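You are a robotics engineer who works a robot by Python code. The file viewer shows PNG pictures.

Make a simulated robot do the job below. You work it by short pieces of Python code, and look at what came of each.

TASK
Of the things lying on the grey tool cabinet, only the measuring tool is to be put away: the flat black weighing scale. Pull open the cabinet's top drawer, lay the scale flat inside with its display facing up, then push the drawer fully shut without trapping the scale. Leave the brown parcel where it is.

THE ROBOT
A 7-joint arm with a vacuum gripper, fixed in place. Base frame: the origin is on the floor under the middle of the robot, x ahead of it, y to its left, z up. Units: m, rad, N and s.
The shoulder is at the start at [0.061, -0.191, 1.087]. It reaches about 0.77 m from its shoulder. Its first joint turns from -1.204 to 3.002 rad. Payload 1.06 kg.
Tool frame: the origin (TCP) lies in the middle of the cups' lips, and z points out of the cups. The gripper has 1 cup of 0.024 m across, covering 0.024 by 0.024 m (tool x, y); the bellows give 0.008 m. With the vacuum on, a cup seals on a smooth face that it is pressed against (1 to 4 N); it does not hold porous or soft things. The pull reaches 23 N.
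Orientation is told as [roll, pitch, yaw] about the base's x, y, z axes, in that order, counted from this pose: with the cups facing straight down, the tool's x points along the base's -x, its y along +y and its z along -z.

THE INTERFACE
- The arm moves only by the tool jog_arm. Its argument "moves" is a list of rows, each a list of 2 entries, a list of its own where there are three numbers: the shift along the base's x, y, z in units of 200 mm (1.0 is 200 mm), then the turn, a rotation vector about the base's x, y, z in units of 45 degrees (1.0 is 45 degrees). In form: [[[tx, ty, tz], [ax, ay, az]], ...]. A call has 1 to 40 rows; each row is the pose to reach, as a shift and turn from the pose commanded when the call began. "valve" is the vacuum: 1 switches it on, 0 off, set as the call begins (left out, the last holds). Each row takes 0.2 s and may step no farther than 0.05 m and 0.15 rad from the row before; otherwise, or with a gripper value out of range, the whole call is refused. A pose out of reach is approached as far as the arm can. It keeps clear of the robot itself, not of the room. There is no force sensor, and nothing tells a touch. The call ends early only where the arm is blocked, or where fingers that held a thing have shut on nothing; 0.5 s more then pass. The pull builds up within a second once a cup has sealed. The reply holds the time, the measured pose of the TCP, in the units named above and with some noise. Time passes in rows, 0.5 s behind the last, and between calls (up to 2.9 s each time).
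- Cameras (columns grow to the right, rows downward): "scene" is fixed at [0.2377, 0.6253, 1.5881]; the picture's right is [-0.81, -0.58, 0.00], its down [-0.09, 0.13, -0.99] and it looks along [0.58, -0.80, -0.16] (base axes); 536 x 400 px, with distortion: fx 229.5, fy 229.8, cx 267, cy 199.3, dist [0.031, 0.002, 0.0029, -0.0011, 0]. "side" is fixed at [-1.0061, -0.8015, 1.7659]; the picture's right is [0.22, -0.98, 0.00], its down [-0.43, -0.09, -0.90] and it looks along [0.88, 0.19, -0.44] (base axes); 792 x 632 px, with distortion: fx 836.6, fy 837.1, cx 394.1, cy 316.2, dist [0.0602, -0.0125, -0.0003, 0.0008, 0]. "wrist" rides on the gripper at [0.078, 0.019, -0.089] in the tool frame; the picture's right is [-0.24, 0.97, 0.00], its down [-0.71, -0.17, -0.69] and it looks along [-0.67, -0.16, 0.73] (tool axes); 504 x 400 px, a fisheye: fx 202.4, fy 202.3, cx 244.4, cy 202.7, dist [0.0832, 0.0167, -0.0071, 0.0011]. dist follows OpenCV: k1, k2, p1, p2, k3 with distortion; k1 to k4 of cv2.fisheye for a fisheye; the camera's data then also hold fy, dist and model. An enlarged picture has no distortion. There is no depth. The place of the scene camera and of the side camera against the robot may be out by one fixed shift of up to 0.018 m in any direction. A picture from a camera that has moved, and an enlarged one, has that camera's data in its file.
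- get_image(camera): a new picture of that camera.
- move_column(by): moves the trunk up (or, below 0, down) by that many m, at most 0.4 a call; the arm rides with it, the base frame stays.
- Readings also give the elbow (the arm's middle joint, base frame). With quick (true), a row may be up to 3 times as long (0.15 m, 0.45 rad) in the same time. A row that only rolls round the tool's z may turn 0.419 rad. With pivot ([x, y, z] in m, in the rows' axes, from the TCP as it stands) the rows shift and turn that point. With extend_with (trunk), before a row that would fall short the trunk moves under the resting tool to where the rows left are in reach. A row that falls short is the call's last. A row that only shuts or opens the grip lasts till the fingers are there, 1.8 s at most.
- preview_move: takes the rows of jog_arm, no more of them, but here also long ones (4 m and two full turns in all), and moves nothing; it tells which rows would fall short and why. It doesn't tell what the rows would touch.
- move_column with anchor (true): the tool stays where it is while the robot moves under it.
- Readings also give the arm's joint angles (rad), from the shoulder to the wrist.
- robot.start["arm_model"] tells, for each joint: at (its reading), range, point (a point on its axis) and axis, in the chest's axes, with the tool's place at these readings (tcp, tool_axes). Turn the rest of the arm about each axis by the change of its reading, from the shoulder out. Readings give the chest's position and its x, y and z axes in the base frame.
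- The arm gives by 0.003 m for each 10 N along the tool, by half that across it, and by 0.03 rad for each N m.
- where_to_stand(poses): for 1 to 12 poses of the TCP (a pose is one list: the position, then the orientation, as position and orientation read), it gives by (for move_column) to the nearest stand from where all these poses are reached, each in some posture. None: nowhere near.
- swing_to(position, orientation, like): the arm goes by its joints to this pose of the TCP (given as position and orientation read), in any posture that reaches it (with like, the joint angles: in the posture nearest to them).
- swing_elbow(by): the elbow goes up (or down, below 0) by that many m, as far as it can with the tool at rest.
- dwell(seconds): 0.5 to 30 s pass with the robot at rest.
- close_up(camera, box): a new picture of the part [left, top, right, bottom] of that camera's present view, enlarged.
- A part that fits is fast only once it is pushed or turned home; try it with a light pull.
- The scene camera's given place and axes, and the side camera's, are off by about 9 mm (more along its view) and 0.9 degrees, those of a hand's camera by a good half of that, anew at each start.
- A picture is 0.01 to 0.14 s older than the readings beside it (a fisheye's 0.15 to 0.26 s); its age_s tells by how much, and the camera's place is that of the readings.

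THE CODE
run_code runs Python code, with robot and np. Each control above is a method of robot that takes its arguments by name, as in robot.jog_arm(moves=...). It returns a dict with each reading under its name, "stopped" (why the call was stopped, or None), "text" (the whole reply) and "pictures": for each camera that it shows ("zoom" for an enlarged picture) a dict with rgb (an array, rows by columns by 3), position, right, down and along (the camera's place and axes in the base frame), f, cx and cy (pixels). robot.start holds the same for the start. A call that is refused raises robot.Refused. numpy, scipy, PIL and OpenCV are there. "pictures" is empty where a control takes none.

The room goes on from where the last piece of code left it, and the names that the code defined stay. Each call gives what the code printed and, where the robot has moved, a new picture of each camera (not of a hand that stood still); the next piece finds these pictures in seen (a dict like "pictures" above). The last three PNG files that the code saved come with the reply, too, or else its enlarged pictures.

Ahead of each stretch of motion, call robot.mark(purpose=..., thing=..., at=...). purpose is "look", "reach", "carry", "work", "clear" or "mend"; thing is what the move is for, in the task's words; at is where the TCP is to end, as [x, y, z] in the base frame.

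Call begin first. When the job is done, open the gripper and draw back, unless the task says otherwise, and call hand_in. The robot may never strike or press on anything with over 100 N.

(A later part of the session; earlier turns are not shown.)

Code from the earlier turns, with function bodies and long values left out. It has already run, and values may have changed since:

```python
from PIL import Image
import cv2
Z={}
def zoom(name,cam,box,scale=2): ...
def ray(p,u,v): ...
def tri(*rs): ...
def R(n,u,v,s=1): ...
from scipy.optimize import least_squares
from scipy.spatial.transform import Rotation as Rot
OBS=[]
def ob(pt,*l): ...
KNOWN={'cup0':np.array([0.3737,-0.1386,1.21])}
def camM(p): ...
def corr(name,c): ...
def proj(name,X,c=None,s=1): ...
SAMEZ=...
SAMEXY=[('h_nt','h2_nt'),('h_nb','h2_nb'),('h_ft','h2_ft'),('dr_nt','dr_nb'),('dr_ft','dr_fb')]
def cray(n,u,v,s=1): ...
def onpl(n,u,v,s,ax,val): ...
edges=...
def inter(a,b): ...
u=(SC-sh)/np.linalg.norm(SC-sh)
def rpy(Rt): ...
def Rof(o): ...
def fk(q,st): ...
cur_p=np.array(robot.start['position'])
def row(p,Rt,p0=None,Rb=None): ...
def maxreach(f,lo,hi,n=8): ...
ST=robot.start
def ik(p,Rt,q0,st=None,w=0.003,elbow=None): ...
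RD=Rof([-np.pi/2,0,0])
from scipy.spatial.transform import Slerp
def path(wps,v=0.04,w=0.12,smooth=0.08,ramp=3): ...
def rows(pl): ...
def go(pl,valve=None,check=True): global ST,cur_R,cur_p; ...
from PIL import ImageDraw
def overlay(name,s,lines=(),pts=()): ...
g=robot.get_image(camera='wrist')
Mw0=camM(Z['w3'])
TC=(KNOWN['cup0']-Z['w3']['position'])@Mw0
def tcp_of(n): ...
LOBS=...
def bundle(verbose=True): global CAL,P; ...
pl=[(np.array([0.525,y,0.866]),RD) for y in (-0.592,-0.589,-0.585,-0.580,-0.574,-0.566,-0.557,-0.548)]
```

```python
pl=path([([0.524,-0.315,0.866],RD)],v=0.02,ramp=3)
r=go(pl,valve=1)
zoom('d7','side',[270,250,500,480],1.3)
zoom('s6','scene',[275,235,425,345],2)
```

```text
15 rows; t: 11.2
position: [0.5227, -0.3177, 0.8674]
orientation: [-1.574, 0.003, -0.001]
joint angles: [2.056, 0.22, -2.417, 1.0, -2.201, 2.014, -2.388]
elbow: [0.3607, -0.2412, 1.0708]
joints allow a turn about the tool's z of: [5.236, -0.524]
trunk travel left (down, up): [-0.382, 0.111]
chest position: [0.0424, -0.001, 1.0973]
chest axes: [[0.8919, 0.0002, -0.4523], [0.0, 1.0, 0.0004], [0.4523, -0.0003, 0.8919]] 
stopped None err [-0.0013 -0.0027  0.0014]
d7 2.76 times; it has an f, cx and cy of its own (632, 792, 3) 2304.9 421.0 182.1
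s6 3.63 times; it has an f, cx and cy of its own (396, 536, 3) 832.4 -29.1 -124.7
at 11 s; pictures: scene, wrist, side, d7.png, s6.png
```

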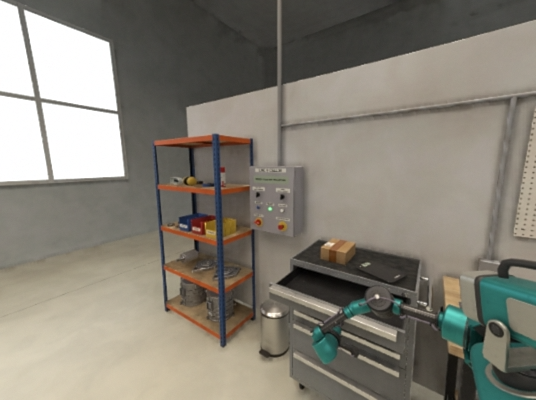

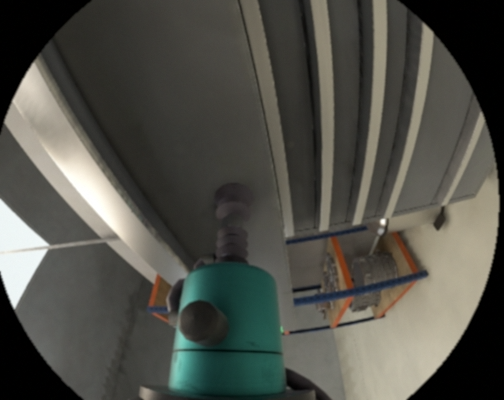

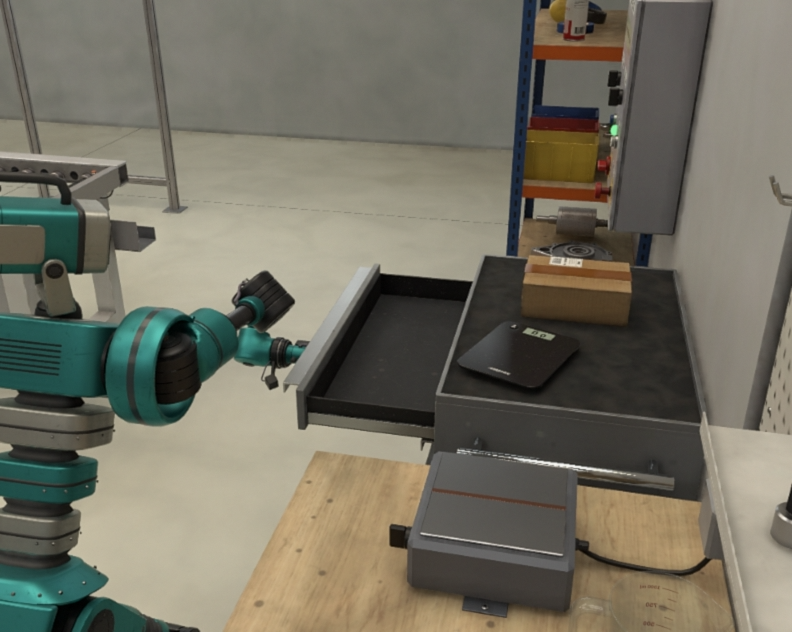

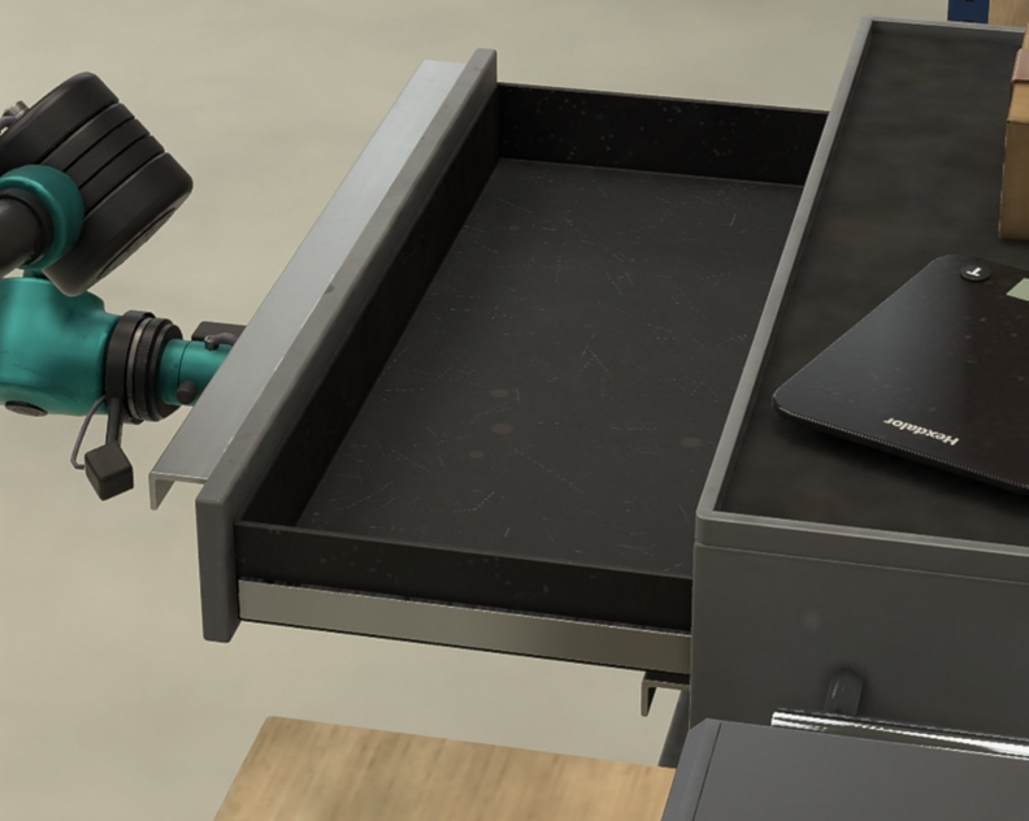

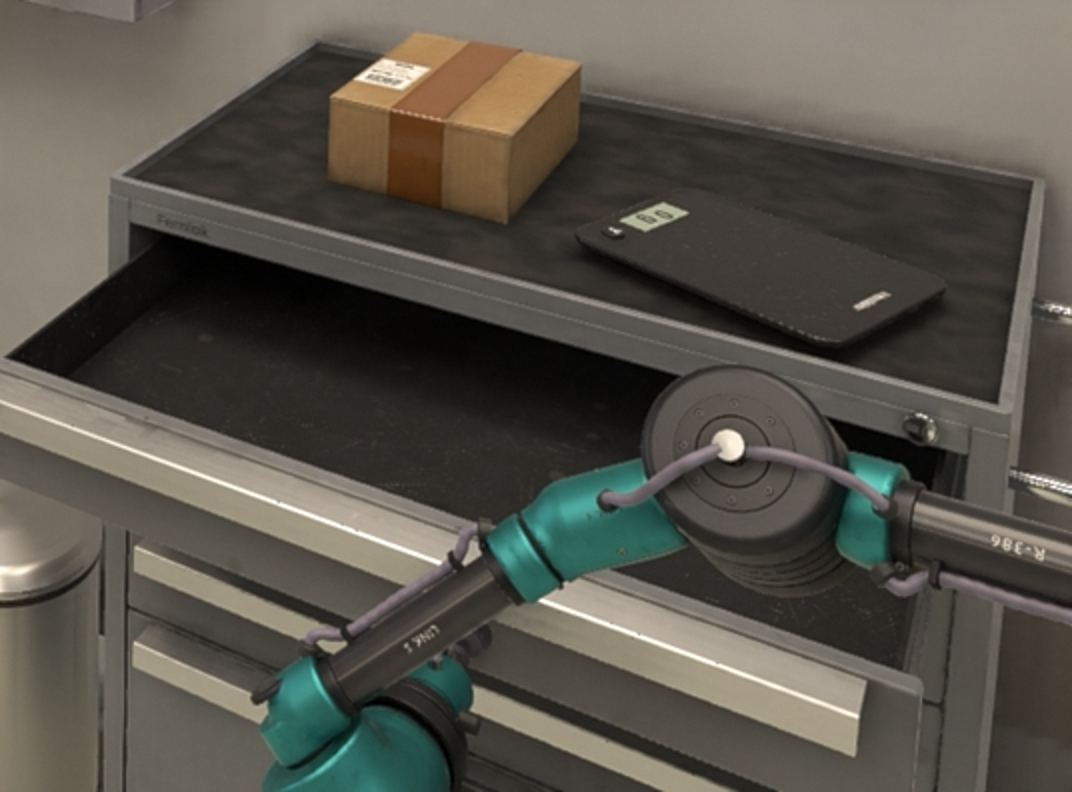

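```python
print('front top near',tri(cray('d7',197,496,1.3),cray('s6',920,688,2)))
print('inner front',onpl('d7',226,499,1.3,2,0.9295),onpl('d7',496,50,1.3,2,0.9295))
a=onpl('d7',236,521,1.3,0,0.30);print('side wall top',a)
for xx in (0.895,0.9,0.905): print(xx,onpl('d7',499,83,1.3,0,xx),onpl('d7',499,158,1.3,0,xx),onpl('d7',800,186,1.3,0,xx),onpl('s6',66,377,2,0,xx),onpl('s6',10,355,2,0,xx),onpl('s6',160,236,2,0,xx))
L={k:[onpl('d4',*q,1.3,2,0.9765)[:2] for q in v] for k,v in edges.items()}
C=np.array([inter(L['left'],L['far']),inter(L['far'],L['right']),inter(L['right'],L['near']),inter(L['near'],L['left'])])
SC=C.mean(0);print(C,SC)
def outline(c,Rs,a=0.1093,b=0.0845,rr=0.02):
    pts=[]
    for sx,sy,a0 in ((1,1,0),(-1,1,90),(-1,-1,180),(1,-1,270)):
        for t in np.radians(np.linspace(a0,a0+90,6)): pts.append([sx*(a-rr)+rr*np.cos(t),sy*(b-rr)+rr*np.sin(t),0])
    return np.array(pts)@Rs.T+c
def draw(name,s,X):
    im=Image.open(name+'.png').convert('RGB');d=ImageDraw.Draw(im)
    for q in proj(name,X,None,s): d.ellipse([q[0]-1.5,q[1]-1.5,q[0]+1.5,q[1]+1.5],fill=(255,0,0))
    im.save(name+'.png')
RS0=Rot.from_euler('z',-21.1,degrees=True).as_matrix();S0=np.r_[SC,0.9765]
zoom('s7','scene',[340,240,430,307],2);draw('s7',2,outline(S0,RS0))
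G1=S0+RS0@[-0.074,0.052,0];print(G1)
RV=Rof([0,0,-1.5])
sl=Slerp([0,1],Rot.from_matrix([RD,RV]))
def Rm_(f): return sl(f).as_matrix()
pl=[(cur_p,RD)]*3+path([([0.524,-0.258,0.868],RD,0.02),([0.52,-0.252,0.955],Rm_(0.25)),([0.46,-0.42,1.03],Rm_(0.7)),([G1[0]-0.004,G1[1]+0.025,1.025],RV),([G1[0],G1[1],1.0],RV,0.02)],smooth=0.025,ramp=2)
q=np.array(ST['joint angles'])
for p_,R_ in pl[2:]:
    q,e=ik(p_,R_,q);print(p_.round(3),q.round(2),round(e,4),fk(q,ST)[2][3].round(3))
print(len(pl),robot.preview_move(moves=rows(pl))['text'])
```

```text
front top near (array([ 0.2855, -0.3217,  0.9309]), [0.0003, 0.0003])
inner front [ 0.28757716 -0.33672638  0.9295    ] [ 0.91232109 -0.33304832  0.9295    ]
side wall top [ 0.3        -0.33718933  0.90857709]
0.895 [ 0.895      -0.33921792  0.91195506] [ 0.895      -0.33875118  0.85371738] [ 0.895      -0.55518815  0.8537264 ] [ 0.895      -0.44353004  0.85884991] [ 0.895      -0.3609264   0.91542409] [ 0.895      -0.60268414  0.91884036]
0.9 [ 0.9        -0.3380088   0.90974101] [ 0.9        -0.33754083  0.85134917] [ 0.9        -0.55455073  0.85135821] [ 0.9        -0.45175612  0.8534235 ] [ 0.9        -0.36852262  0.91042906] [ 0.9        -0.6121238   0.91387139]
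0.905 [ 0.905      -0.33679968  0.90752696] [ 0.905      -0.33633048  0.84898095] [ 0.905      -0.5539133   0.84899002] [ 0.905      -0.45998221  0.84799709] [ 0.905      -0.37611884  0.90543404] [ 0.905      -0.62156346  0.90890241]
[[ 0.56932764 -0.68352185]
 [ 0.50960488 -0.84174383]
 [ 0.30450269 -0.76389192]
 [ 0.36762635 -0.60697129]] [ 0.43776539 -0.72403222]
s7 5.95 times; it has an f, cx and cy of its own (396, 536, 3) 1366.3 -424.9 -236.0
[ 0.38744666 -0.64887888  0.9765    ]
[ 0.524 -0.315  0.866] [ 2.05  0.2  -2.43  0.98 -2.19  2.01 -2.39] 0.0 [ 0.36  -0.235  1.07 ]
[ 0.524 -0.31   0.866] [ 2.05  0.19 -2.44  0.98 -2.17  2.01 -2.38] 0.0 [ 0.36 -0.23  1.07]
[ 0.524 -0.296  0.867] [ 2.06  0.14 -2.47  0.96 -2.12  2.01 -2.38] 0.0 [ 0.362 -0.217  1.071]
[ 0.524 -0.277  0.868] [ 2.06  0.08 -2.51  0.93 -2.05  2.01 -2.37] 0.0 [ 0.363 -0.2    1.072]
[ 0.524 -0.262  0.873] [ 2.08  0.04 -2.54  0.9  -1.98  2.01 -2.36] 0.0 [ 0.363 -0.187  1.076]
[ 0.523 -0.257  0.888] [ 2.13  0.04 -2.54  0.91 -1.89  2.01 -2.32] 0.0 [ 0.363 -0.188  1.093]
[ 0.522 -0.255  0.908] [ 2.2   0.06 -2.53  0.92 -1.81  2.01 -2.27] 0.0 [ 0.362 -0.194  1.112]
[ 0.521 -0.254  0.927] [ 2.26  0.08 -2.51  0.93 -1.73  2.01 -2.23] 0.0 [ 0.36  -0.201  1.131]
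[ 0.52  -0.254  0.946] [ 2.32  0.12 -2.49  0.94 -1.66  2.01 -2.19] 0.0 [ 0.357 -0.21   1.149]
[ 0.515 -0.265  0.96 ] [ 2.37  0.18 -2.46  0.98 -1.62  2.   -2.13] 0.0 [ 0.351 -0.23   1.164]
[ 0.508 -0.285  0.97 ] [ 2.42  0.28 -2.44  1.04 -1.59  1.98 -2.07] 0.0 [ 0.342 -0.257  1.178]
[ 0.501 -0.306  0.979] [ 2.47  0.37 -2.42  1.09 -1.57  1.96 -2.02] 0.0 [ 0.331 -0.284  1.189]
[ 0.493 -0.327  0.988] [ 2.52  0.47 -2.41  1.13 -1.54  1.93 -1.98] 0.0 [ 0.316 -0.311  1.198]
[ 0.486 -0.347  0.998] [ 2.57  0.56 -2.4   1.16 -1.53  1.91 -1.95] 0.0 [ 0.3   -0.336  1.205]
[ 0.478 -0.368  1.007] [ 2.62  0.65 -2.39  1.17 -1.51  1.89 -1.94] 0.0 [ 0.282 -0.359  1.209]
[ 0.471 -0.389  1.016] [ 2.67  0.74 -2.38  1.18 -1.5   1.87 -1.93] 0.0 [ 0.264 -0.381  1.21 ]
[ 0.463 -0.411  1.025] [ 2.72  0.83 -2.38  1.18 -1.49  1.86 -1.93] 0.0 [ 0.244 -0.401  1.209]
[ 0.453 -0.44   1.029] [ 2.76  0.92 -2.38  1.17 -1.49  1.84 -1.94] 0.0 [ 0.222 -0.421  1.203]
[ 0.439 -0.475  1.029] [ 2.81  1.03 -2.38  1.14 -1.51  1.82 -1.98] 0.0 [ 0.199 -0.441  1.193]
[ 0.426 -0.511  1.028] [ 2.85  1.12 -2.38  1.08 -1.52  1.8  -2.04] 0.0 [ 0.178 -0.456  1.181]
[ 0.412 -0.547  1.027] [ 2.88  1.2  -2.38  0.99 -1.52  1.79 -2.11] 0.0 [ 0.162 -0.466  1.17 ]
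[ 0.399 -0.583  1.026] [ 2.88  1.24 -2.37  0.86 -1.5   1.77 -2.2 ] 0.0 [ 0.153 -0.472  1.161]
[ 0.388 -0.615  1.023] [ 2.85  1.26 -2.35  0.7  -1.45  1.75 -2.3 ] 0.0 [ 0.153 -0.473  1.156]
[ 0.386 -0.635  1.013] [ 2.76  1.23 -2.34  0.56 -1.39  1.71 -2.39] 0.0 [ 0.163 -0.47   1.151]
[ 0.387 -0.645  1.003] [ 2.67  1.21 -2.33  0.46 -1.33  1.69 -2.45] 0.0 [ 0.175 -0.467  1.147]
[ 0.387 -0.649  1.   ] [ 2.64  1.19 -2.32  0.42 -1.31  1.68 -2.48] 0.0 [ 0.179 -0.465  1.145]
28 every row is in reach
at 11 s; pictures: scene, wrist, side, s7.png
```

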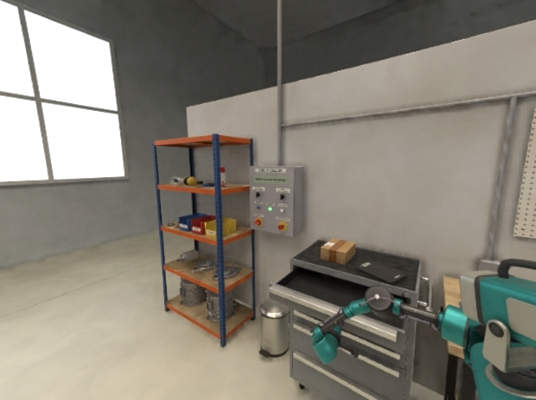

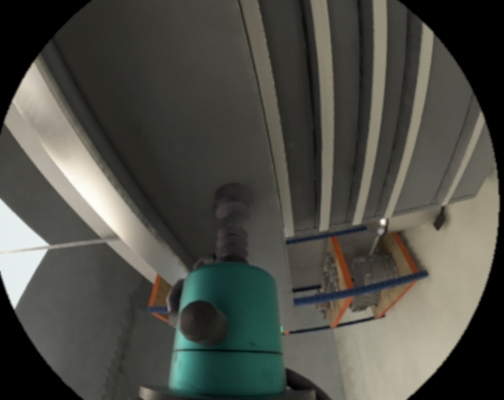

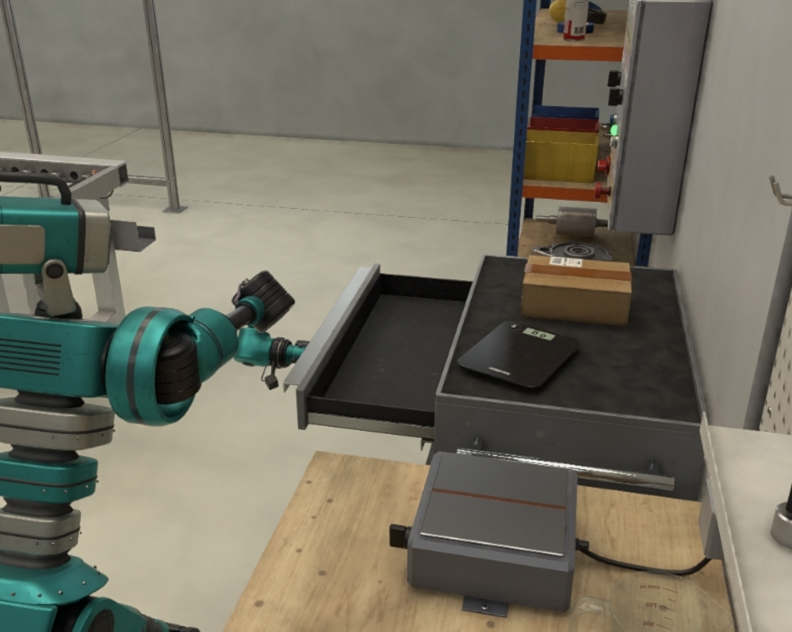

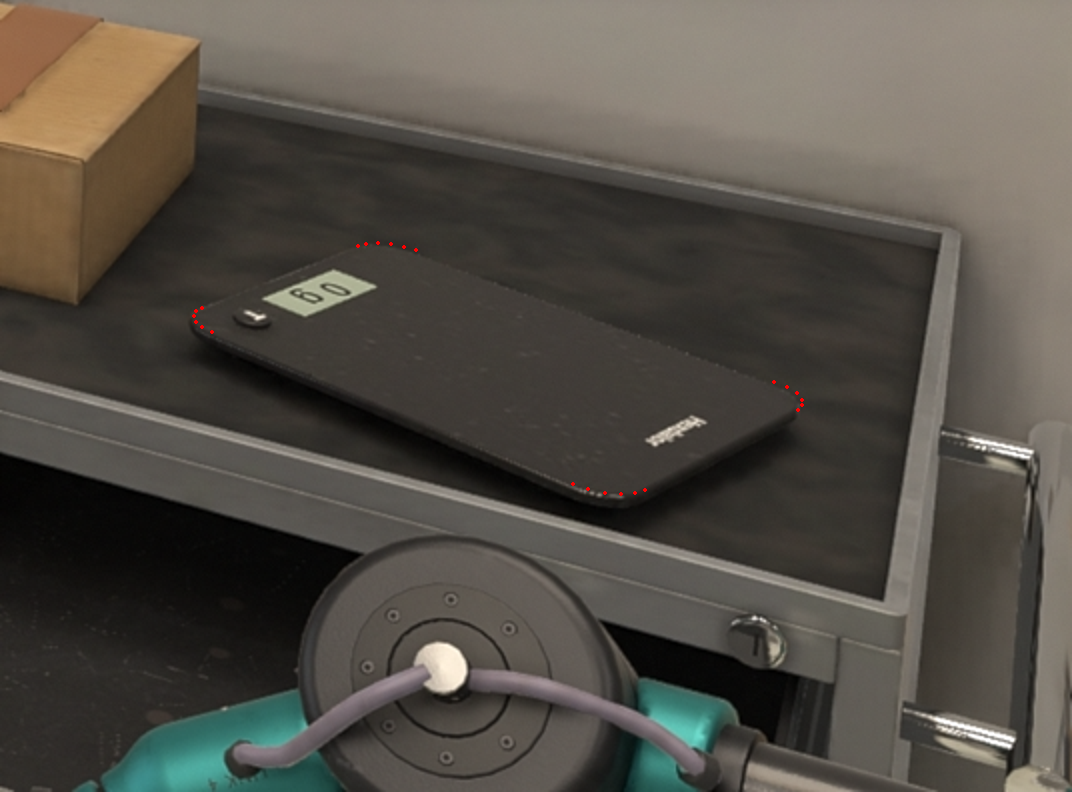

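```python
robot.mark(purpose='clear',thing="the cabinet's top drawer",at=[0.524,-0.259,0.868])
r=go([(cur_p,RD)]*3+path([([0.524,-0.259,0.868],RD)],v=0.025,ramp=1.5),valve=0)
if r and not r['stopped']:
    zoom('d8','side',[270,250,500,480],1.3)
    # the drawer must have stayed behind
    A=Z['d7']['rgb'][375:500,140:200].astype(np.uint8);B=Z['d8']['rgb'].astype(np.uint8)
    m=cv2.matchTemplate(B,A,cv2.TM_CCOEFF_NORMED);_,sc,_,loc=cv2.minMaxLoc(m);print(sc,loc)
    if sc>0.8 and abs(loc[0]-140)<=5:
        robot.mark(purpose='reach',thing='the flat black weighing scale',at=G1.tolist())
        pl=path([([0.52,-0.250,0.955],Rm_(0.25)),([0.46,-0.42,1.03],Rm_(0.7)),([G1[0]-0.004,G1[1]+0.025,1.022],RV),([G1[0],G1[1],0.997],RV,0.02)],w=0.135,smooth=0.04,ramp=2)
        r=go(pl)
```

```text
7 rows; t: 13.5
position: [0.5238, -0.2589, 0.87]
orientation: [-1.574, 0.003, -0.001]
joint angles: [2.079, 0.026, -2.55, 0.916, -1.981, 2.012, -2.365]
elbow: [0.3645, -0.1812, 1.0738]
joints allow a turn about the tool's z of: [5.236, -0.524]
trunk travel left (down, up): [-0.382, 0.111]
chest position: [0.0421, 0.0001, 1.0952]
chest axes: [[0.8907, 0.0, -0.4545], [0.0, 1.0, 0.0], [0.4545, 0.0, 0.8907]] 
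stopped None err [-0.0002  0.0001  0.002 ]
d8 2.76 times; it has an f, cx and cy of its own (632, 792, 3) 2304.9 421.0 182.1
0.995863139629364 (139, 375)
20 rows; t: 18.0
position: [0.3878, -0.6485, 0.9985]
orientation: [-0.003, -0.001, -1.498]
joint angles: [2.508, 1.22, -1.967, 0.415, -1.553, 1.733, -2.478]
elbow: [0.1819, -0.4682, 1.1354]
joints allow a turn about the tool's z of: [5.411, -0.524]
trunk travel left (down, up): [-0.382, 0.111]
chest position: [0.0419, -0.0007, 1.0968]
chest axes: [[0.8923, 0.0, -0.4515], [0.0, 1.0, 0.0], [0.4515, 0.0, 0.8923]] 
stopped None err [0.0004 0.0004 0.0015]
at 18 s; pictures: scene, wrist, side, d8.png
```

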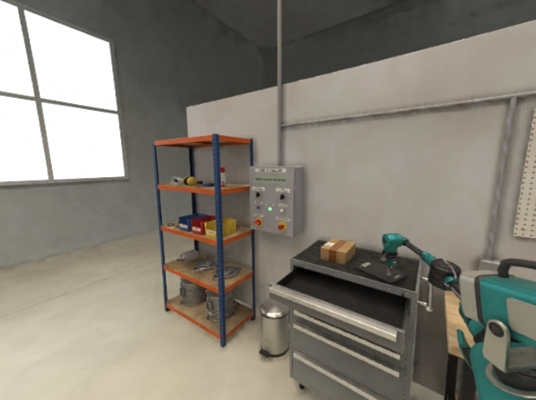

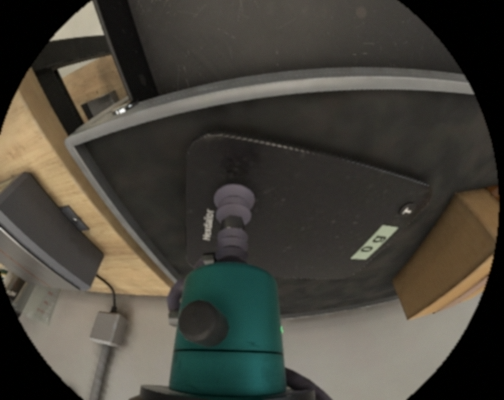

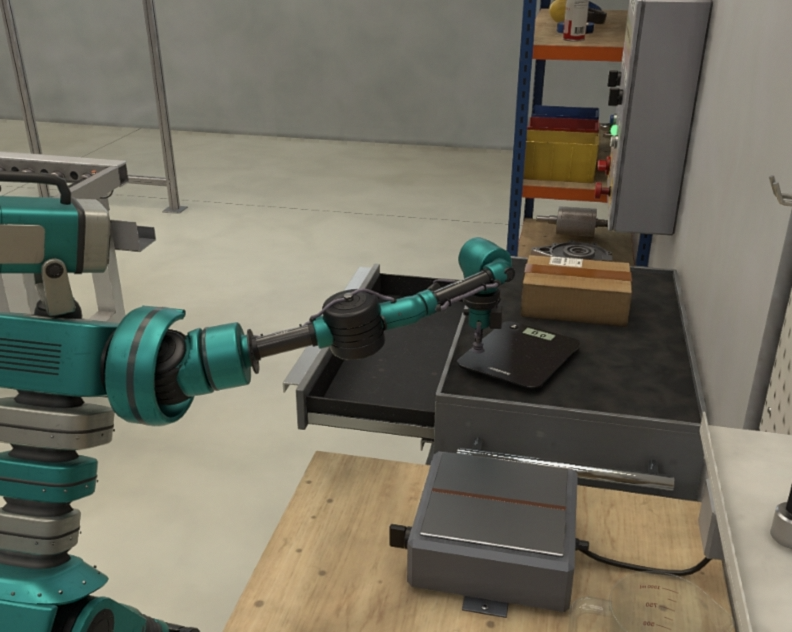

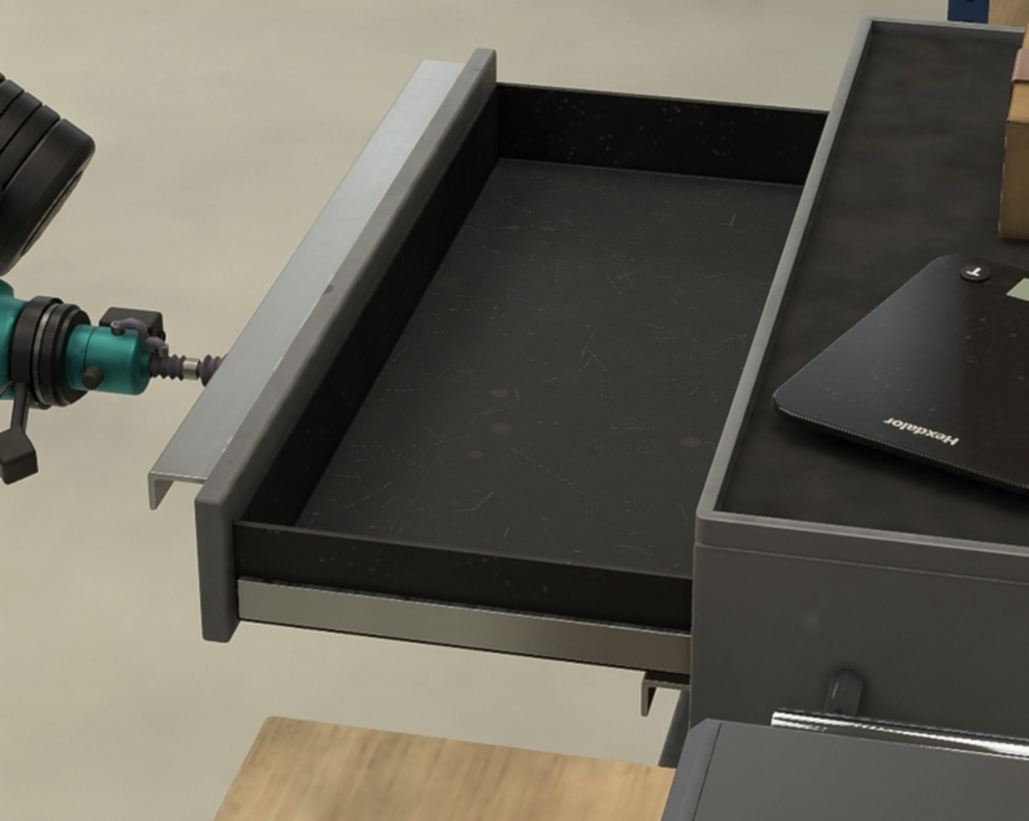

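```python
pl=[(np.array([G1[0],G1[1],z]),RV) for z in (0.990,0.982,0.977,0.9745,0.9735,0.9735)]
r=go(pl,valve=1)
zoom('d9','side',[440,295,592,415],1.3)
zoom('w6','wrist',[160,120,440,300],2)
```

```text
6 rows; t: 19.3
position: [0.3873, -0.6492, 0.9791]
orientation: [0.001, -0.004, -1.497]
joint angles: [2.452, 1.251, -1.953, 0.464, -1.525, 1.686, -2.454]
elbow: [0.1737, -0.4699, 1.1262]
joints allow a turn about the tool's z of: [5.411, -0.524]
trunk travel left (down, up): [-0.382, 0.111]
chest position: [0.0417, -0.0008, 1.0968]
chest axes: [[0.8924, 0.0, -0.4512], [0.0, 1.0, 0.0001], [0.4512, -0.0001, 0.8924]] 
stopped None err [-0.0001 -0.0003  0.0056]
d9 5.23 times; it has an f, cx and cy of its own (632, 792, 3) 4379.2 -239.9 113.3
w6 1.37 times; it has an f, cx and cy of its own (504, 504, 3) 276.3 127.9 236.0
at 19 s; pictures: scene, wrist, side, d9.png, w6.png
```

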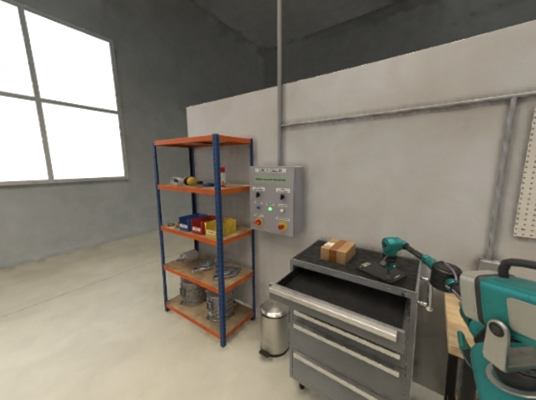

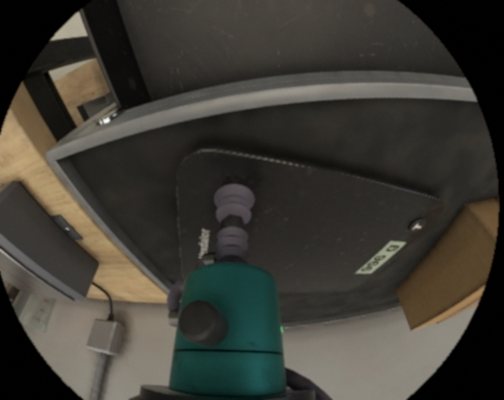

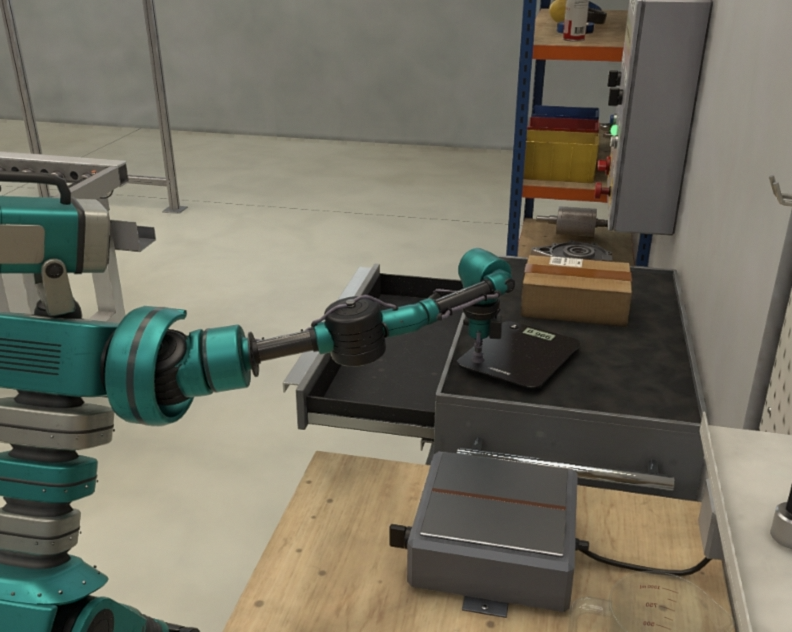

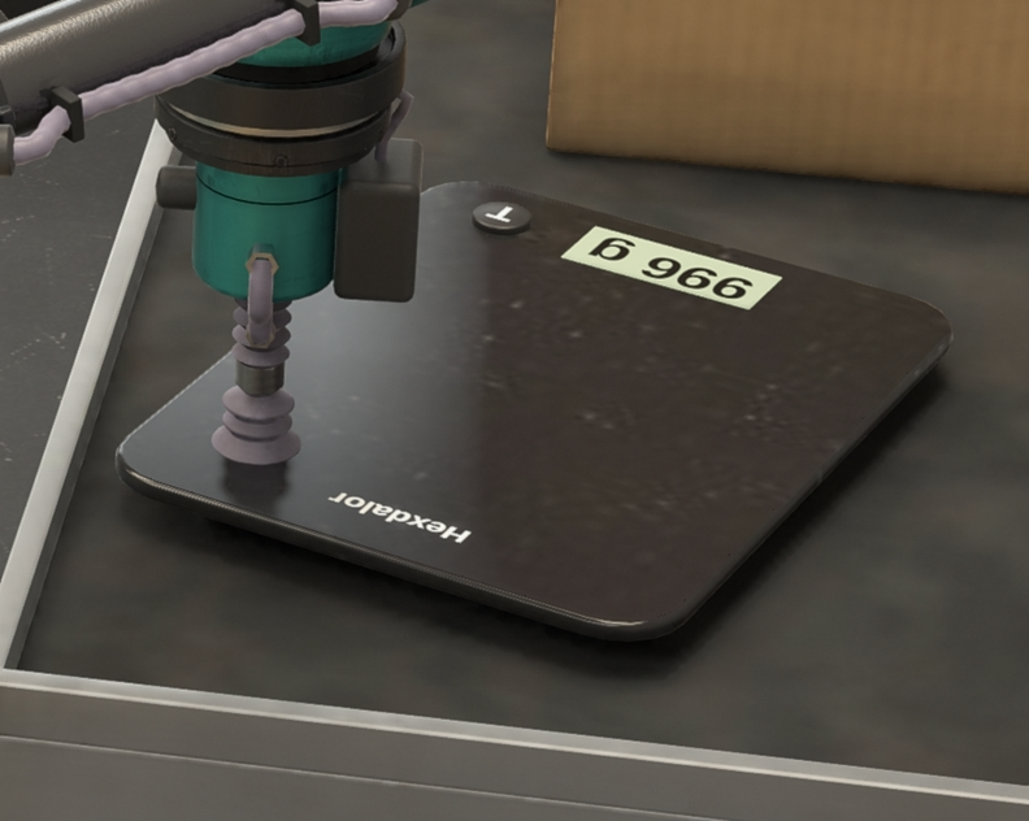

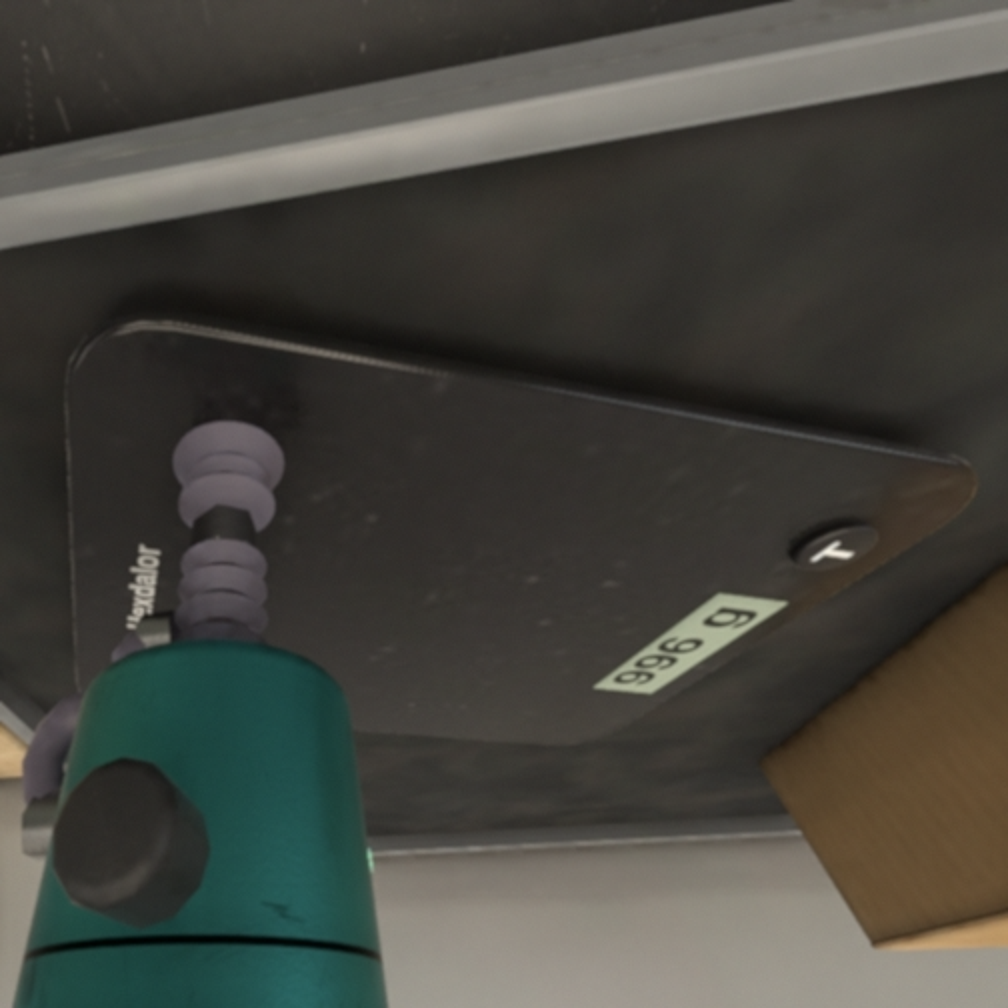

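```python
F0=S0+RS0@[0.088,-0.063,-0.0165];Gz=np.array([G1[0],G1[1],0.9775]);DR=np.array([-0.043,0.074,0])
def dragpose(f,deg,dz=0.0008):
    Rt=Rot.from_euler('x',deg,degrees=True).as_matrix()
    return F0+DR*f+Rt@(Gz-F0)+[0,0,dz],Rt@RV
pl=[dragpose(0,0,0)]+[dragpose(*a) for a in [(0.01,0.7),(0.04,1.6),(0.09,2.6),(0.16,3.5),(0.26,4.2),(0.38,4.5),(0.51,4.5),(0.64,4.5),(0.76,4.5),(0.87,4.5),(0.95,4.3),(0.99,3.8),(1,3.3)]]
print(pl[-1][0])
robot.mark(purpose='carry',thing='the flat black weighing scale',at=pl[-1][0].tolist())
r=go(pl,valve=1)
zoom('d10','side',[405,300,557,420],1.3)
zoom('w7','wrist',[160,120,440,300],2)
zoom('s8','scene',[340,240,430,307],2)
```

```text
[ 0.34444666 -0.57616086  0.98780411]
14 rows; t: 22.6
position: [0.3458, -0.577, 0.9873]
orientation: [0.002, 0.057, -1.499]
joint angles: [2.632, 1.557, -1.869, 1.105, -1.646, 1.862, -2.096]
elbow: [0.0911, -0.4929, 1.0986]
joints allow a turn about the tool's z of: [5.061, -0.873]
trunk travel left (down, up): [-0.382, 0.111]
chest position: [0.0421, -0.001, 1.0967]
chest axes: [[0.8922, 0.0001, -0.4517], [0.0, 1.0, 0.0003], [0.4517, -0.0003, 0.8922]] 
stopped None err [ 0.0014 -0.0008 -0.0005]
d10 5.22 times; it has an f, cx and cy of its own (632, 792, 3) 4370.1 -56.9 87.6
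w7 1.37 times; it has an f, cx and cy of its own (504, 504, 3) 276.3 127.9 236.0
s8 5.95 times; it has an f, cx and cy of its own (396, 536, 3) 1366.3 -424.9 -236.0
at 23 s; pictures: scene, wrist, side, d10.png, w7.png, s8.png
```

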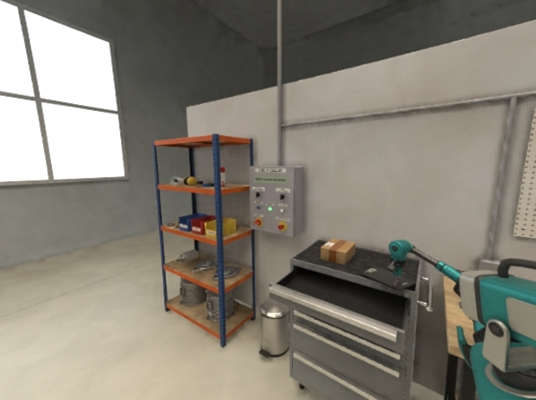

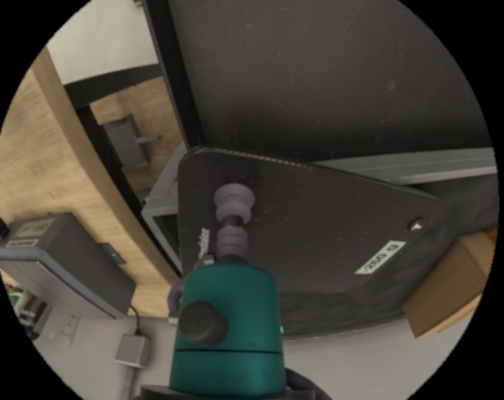

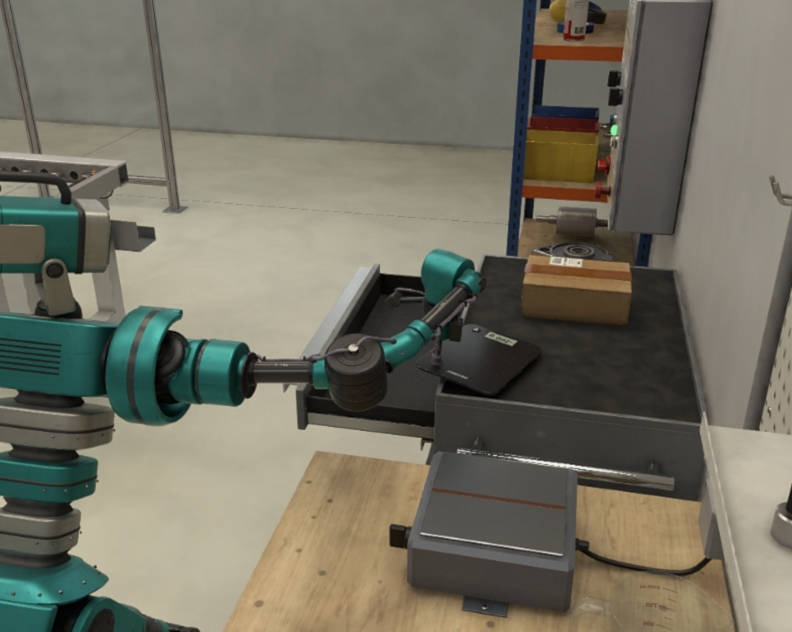

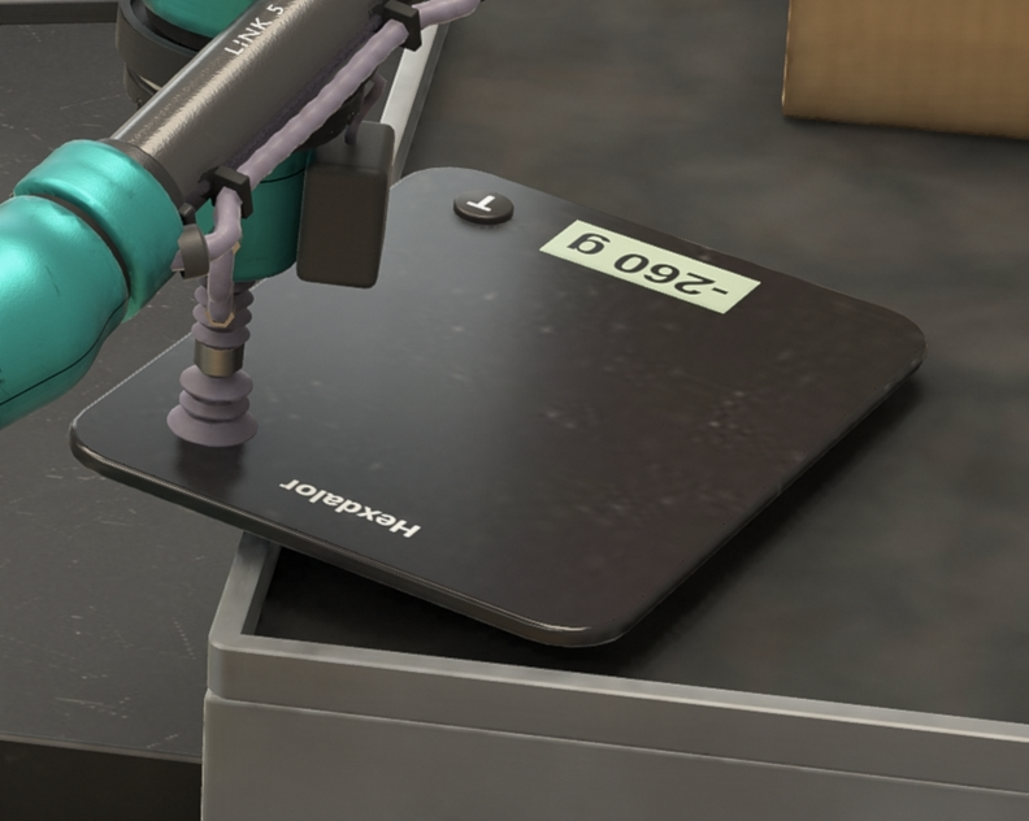

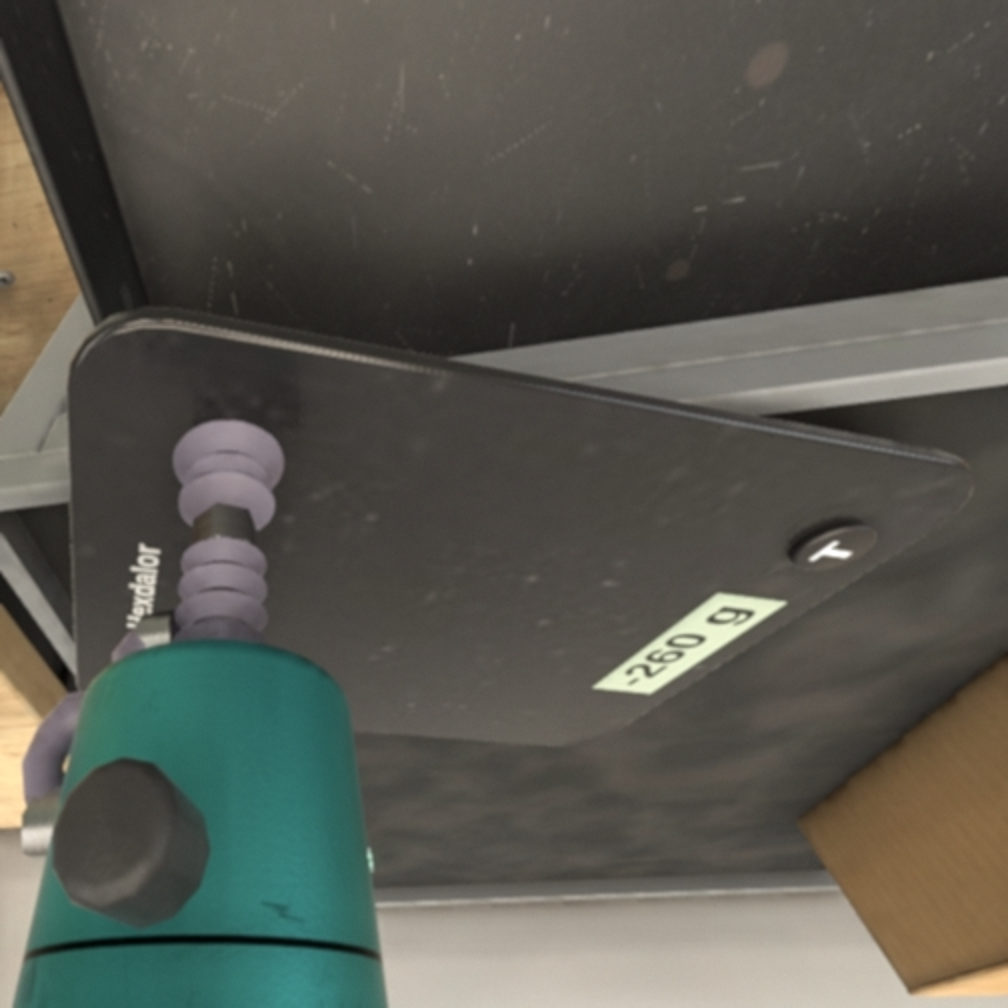

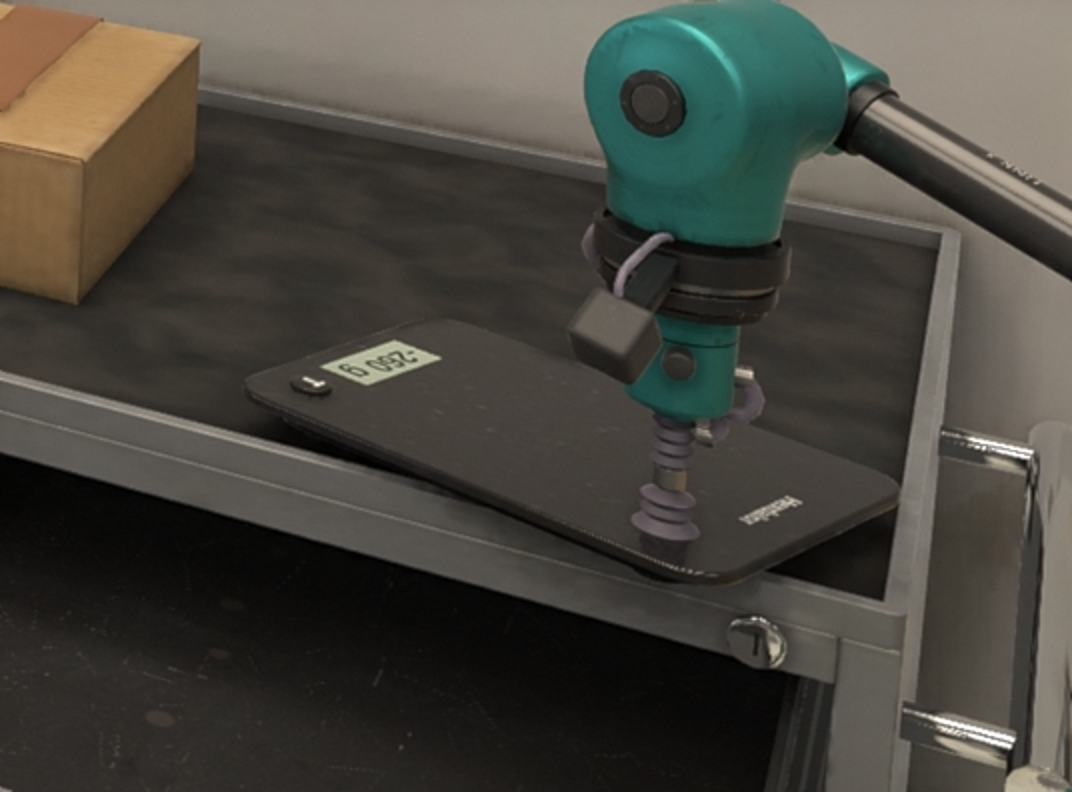

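```python
pl=[dragpose(1,2.9,-0.0008)]
print(pl[0][0])
r=go(pl,valve=1)
zoom('d11','side',[405,300,557,420],1.3)
zoom('s9','scene',[340,240,430,307],2)
```

```text
[ 0.34444666 -0.57597634  0.98505624]
1 rows; t: 23.1
position: [0.3444, -0.5773, 0.9858]
orientation: [0.009, 0.047, -1.496]
joint angles: [2.628, 1.569, -1.868, 1.122, -1.651, 1.852, -2.096]
elbow: [0.0894, -0.4922, 1.0999]
joints allow a turn about the tool's z of: [5.061, -0.873]
trunk travel left (down, up): [-0.382, 0.111]
chest position: [0.0419, -0.0007, 1.0968]
chest axes: [[0.8923, 0.0, -0.4515], [0.0, 1.0, 0.0], [0.4515, 0.0, 0.8923]] 
stopped None err [-0.     -0.0013  0.0007]
d11 5.22 times; it has an f, cx and cy of its own (632, 792, 3) 4370.1 -56.9 87.6
s9 5.95 times; it has an f, cx and cy of its own (396, 536, 3) 1366.3 -424.9 -236.0
at 23 s; pictures: scene, wrist, side, d11.png, s9.png
```

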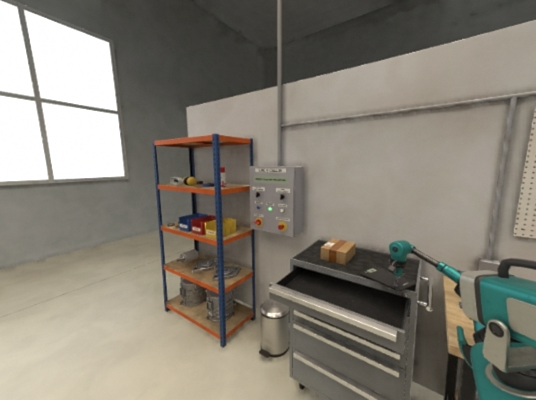

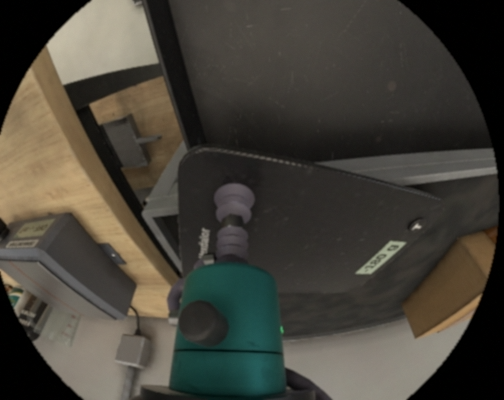

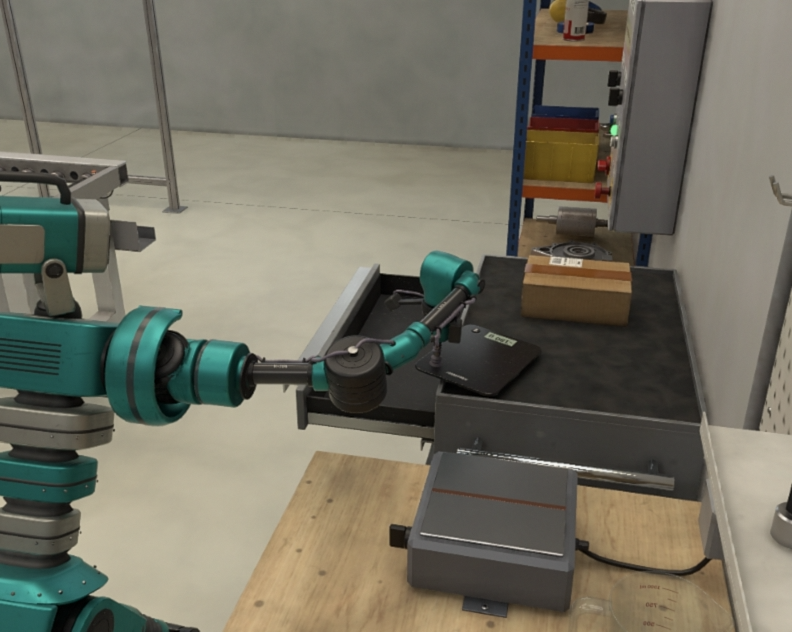

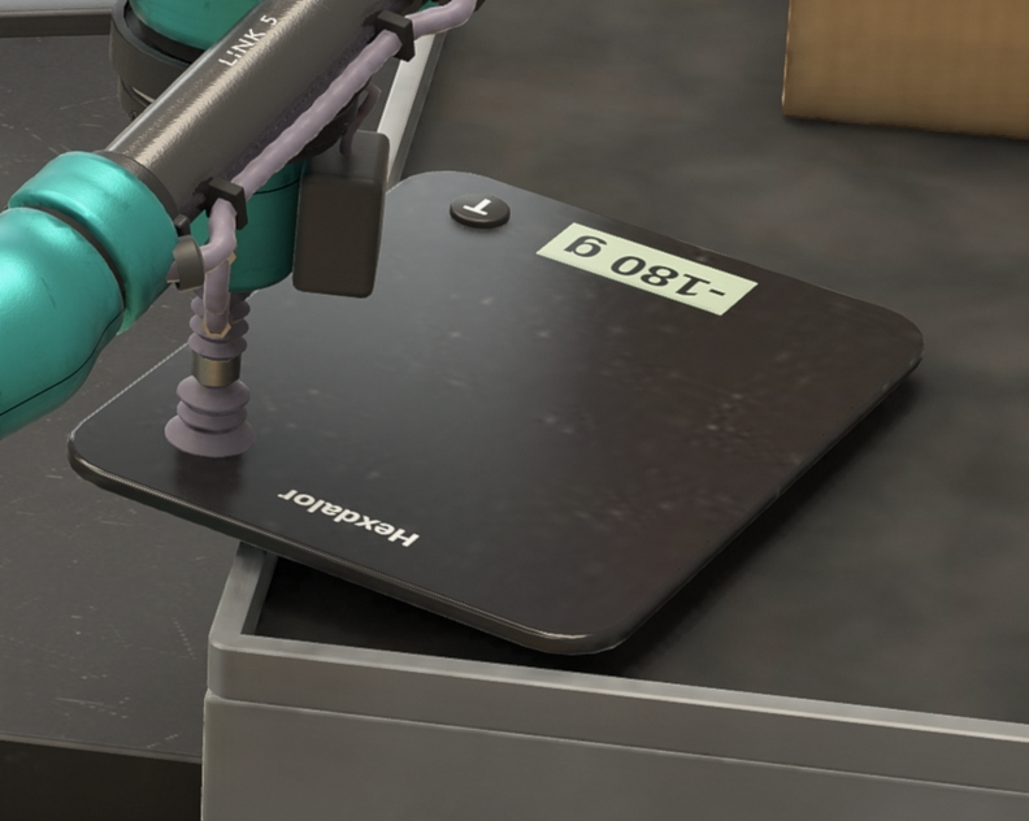

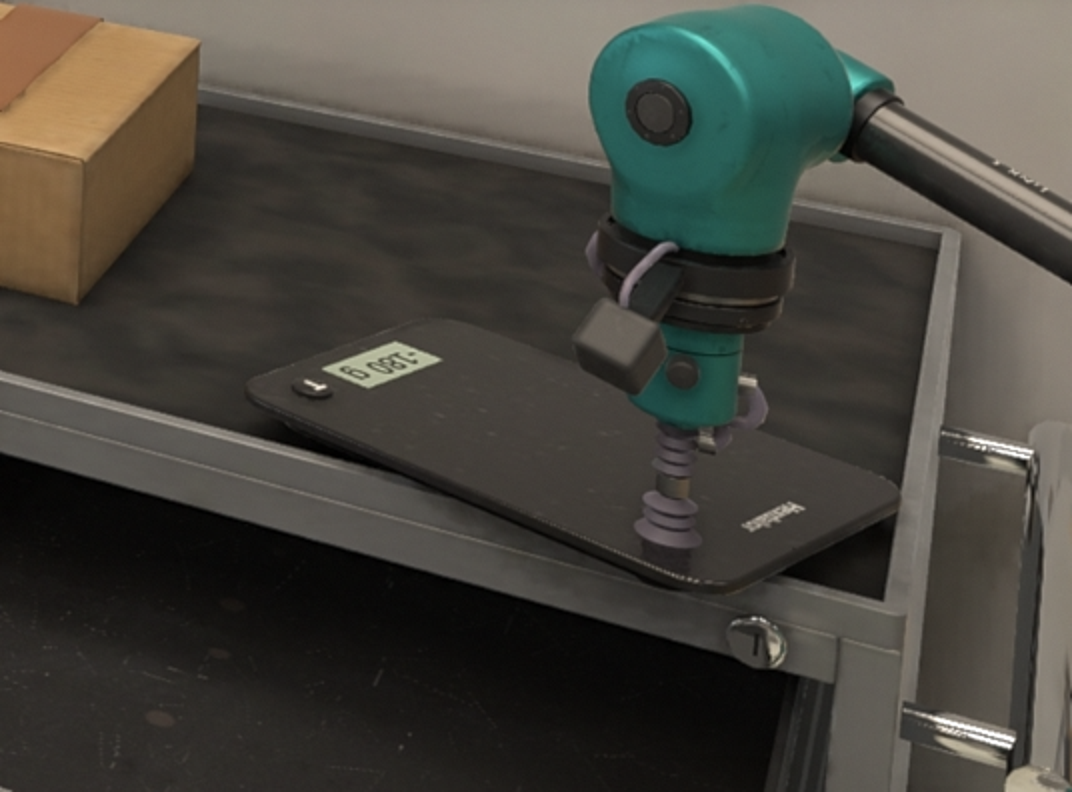

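```python
RT=Rot.from_euler('x',2.6,degrees=True).as_matrix()@RV
S1=np.array([0.394,-0.6505,0.981])
RP=Rot.from_euler('z',21.1,degrees=True).as_matrix()@RV
for off in (0,0.004,0.008,0.012):
    g=S1-np.r_[u,0]*off
    mv=[row(cur_p+[0,0,0.012],RT),row(g+[0,0,0.011],RT),row(g+[0,0,-0.002],RT),row(g+[-0.003,0.006,0.02],RV),row([0.41,-0.55,1.01],RV),row([0.45,-0.465,1.0],RP),row([0.45,-0.465,0.865],RP)]
    print(off,robot.preview_move(moves=mv)['text'],ik(g+[0,0,0.011],RT,np.array(ST['joint angles']))[0].round(2))
```

```text
0 every row is in reach [ 2.37  1.12 -1.82  0.19 -1.57  1.76 -2.59]
0.004 every row is in reach [ 2.4   1.17 -1.84  0.29 -1.56  1.76 -2.54]
0.008 every row is in reach [ 2.43  1.21 -1.85  0.37 -1.57  1.76 -2.49]
0.012 every row is in reach [ 2.45  1.24 -1.86  0.43 -1.57  1.76 -2.46]
at 23 s; pictures: scene, wrist, side
```

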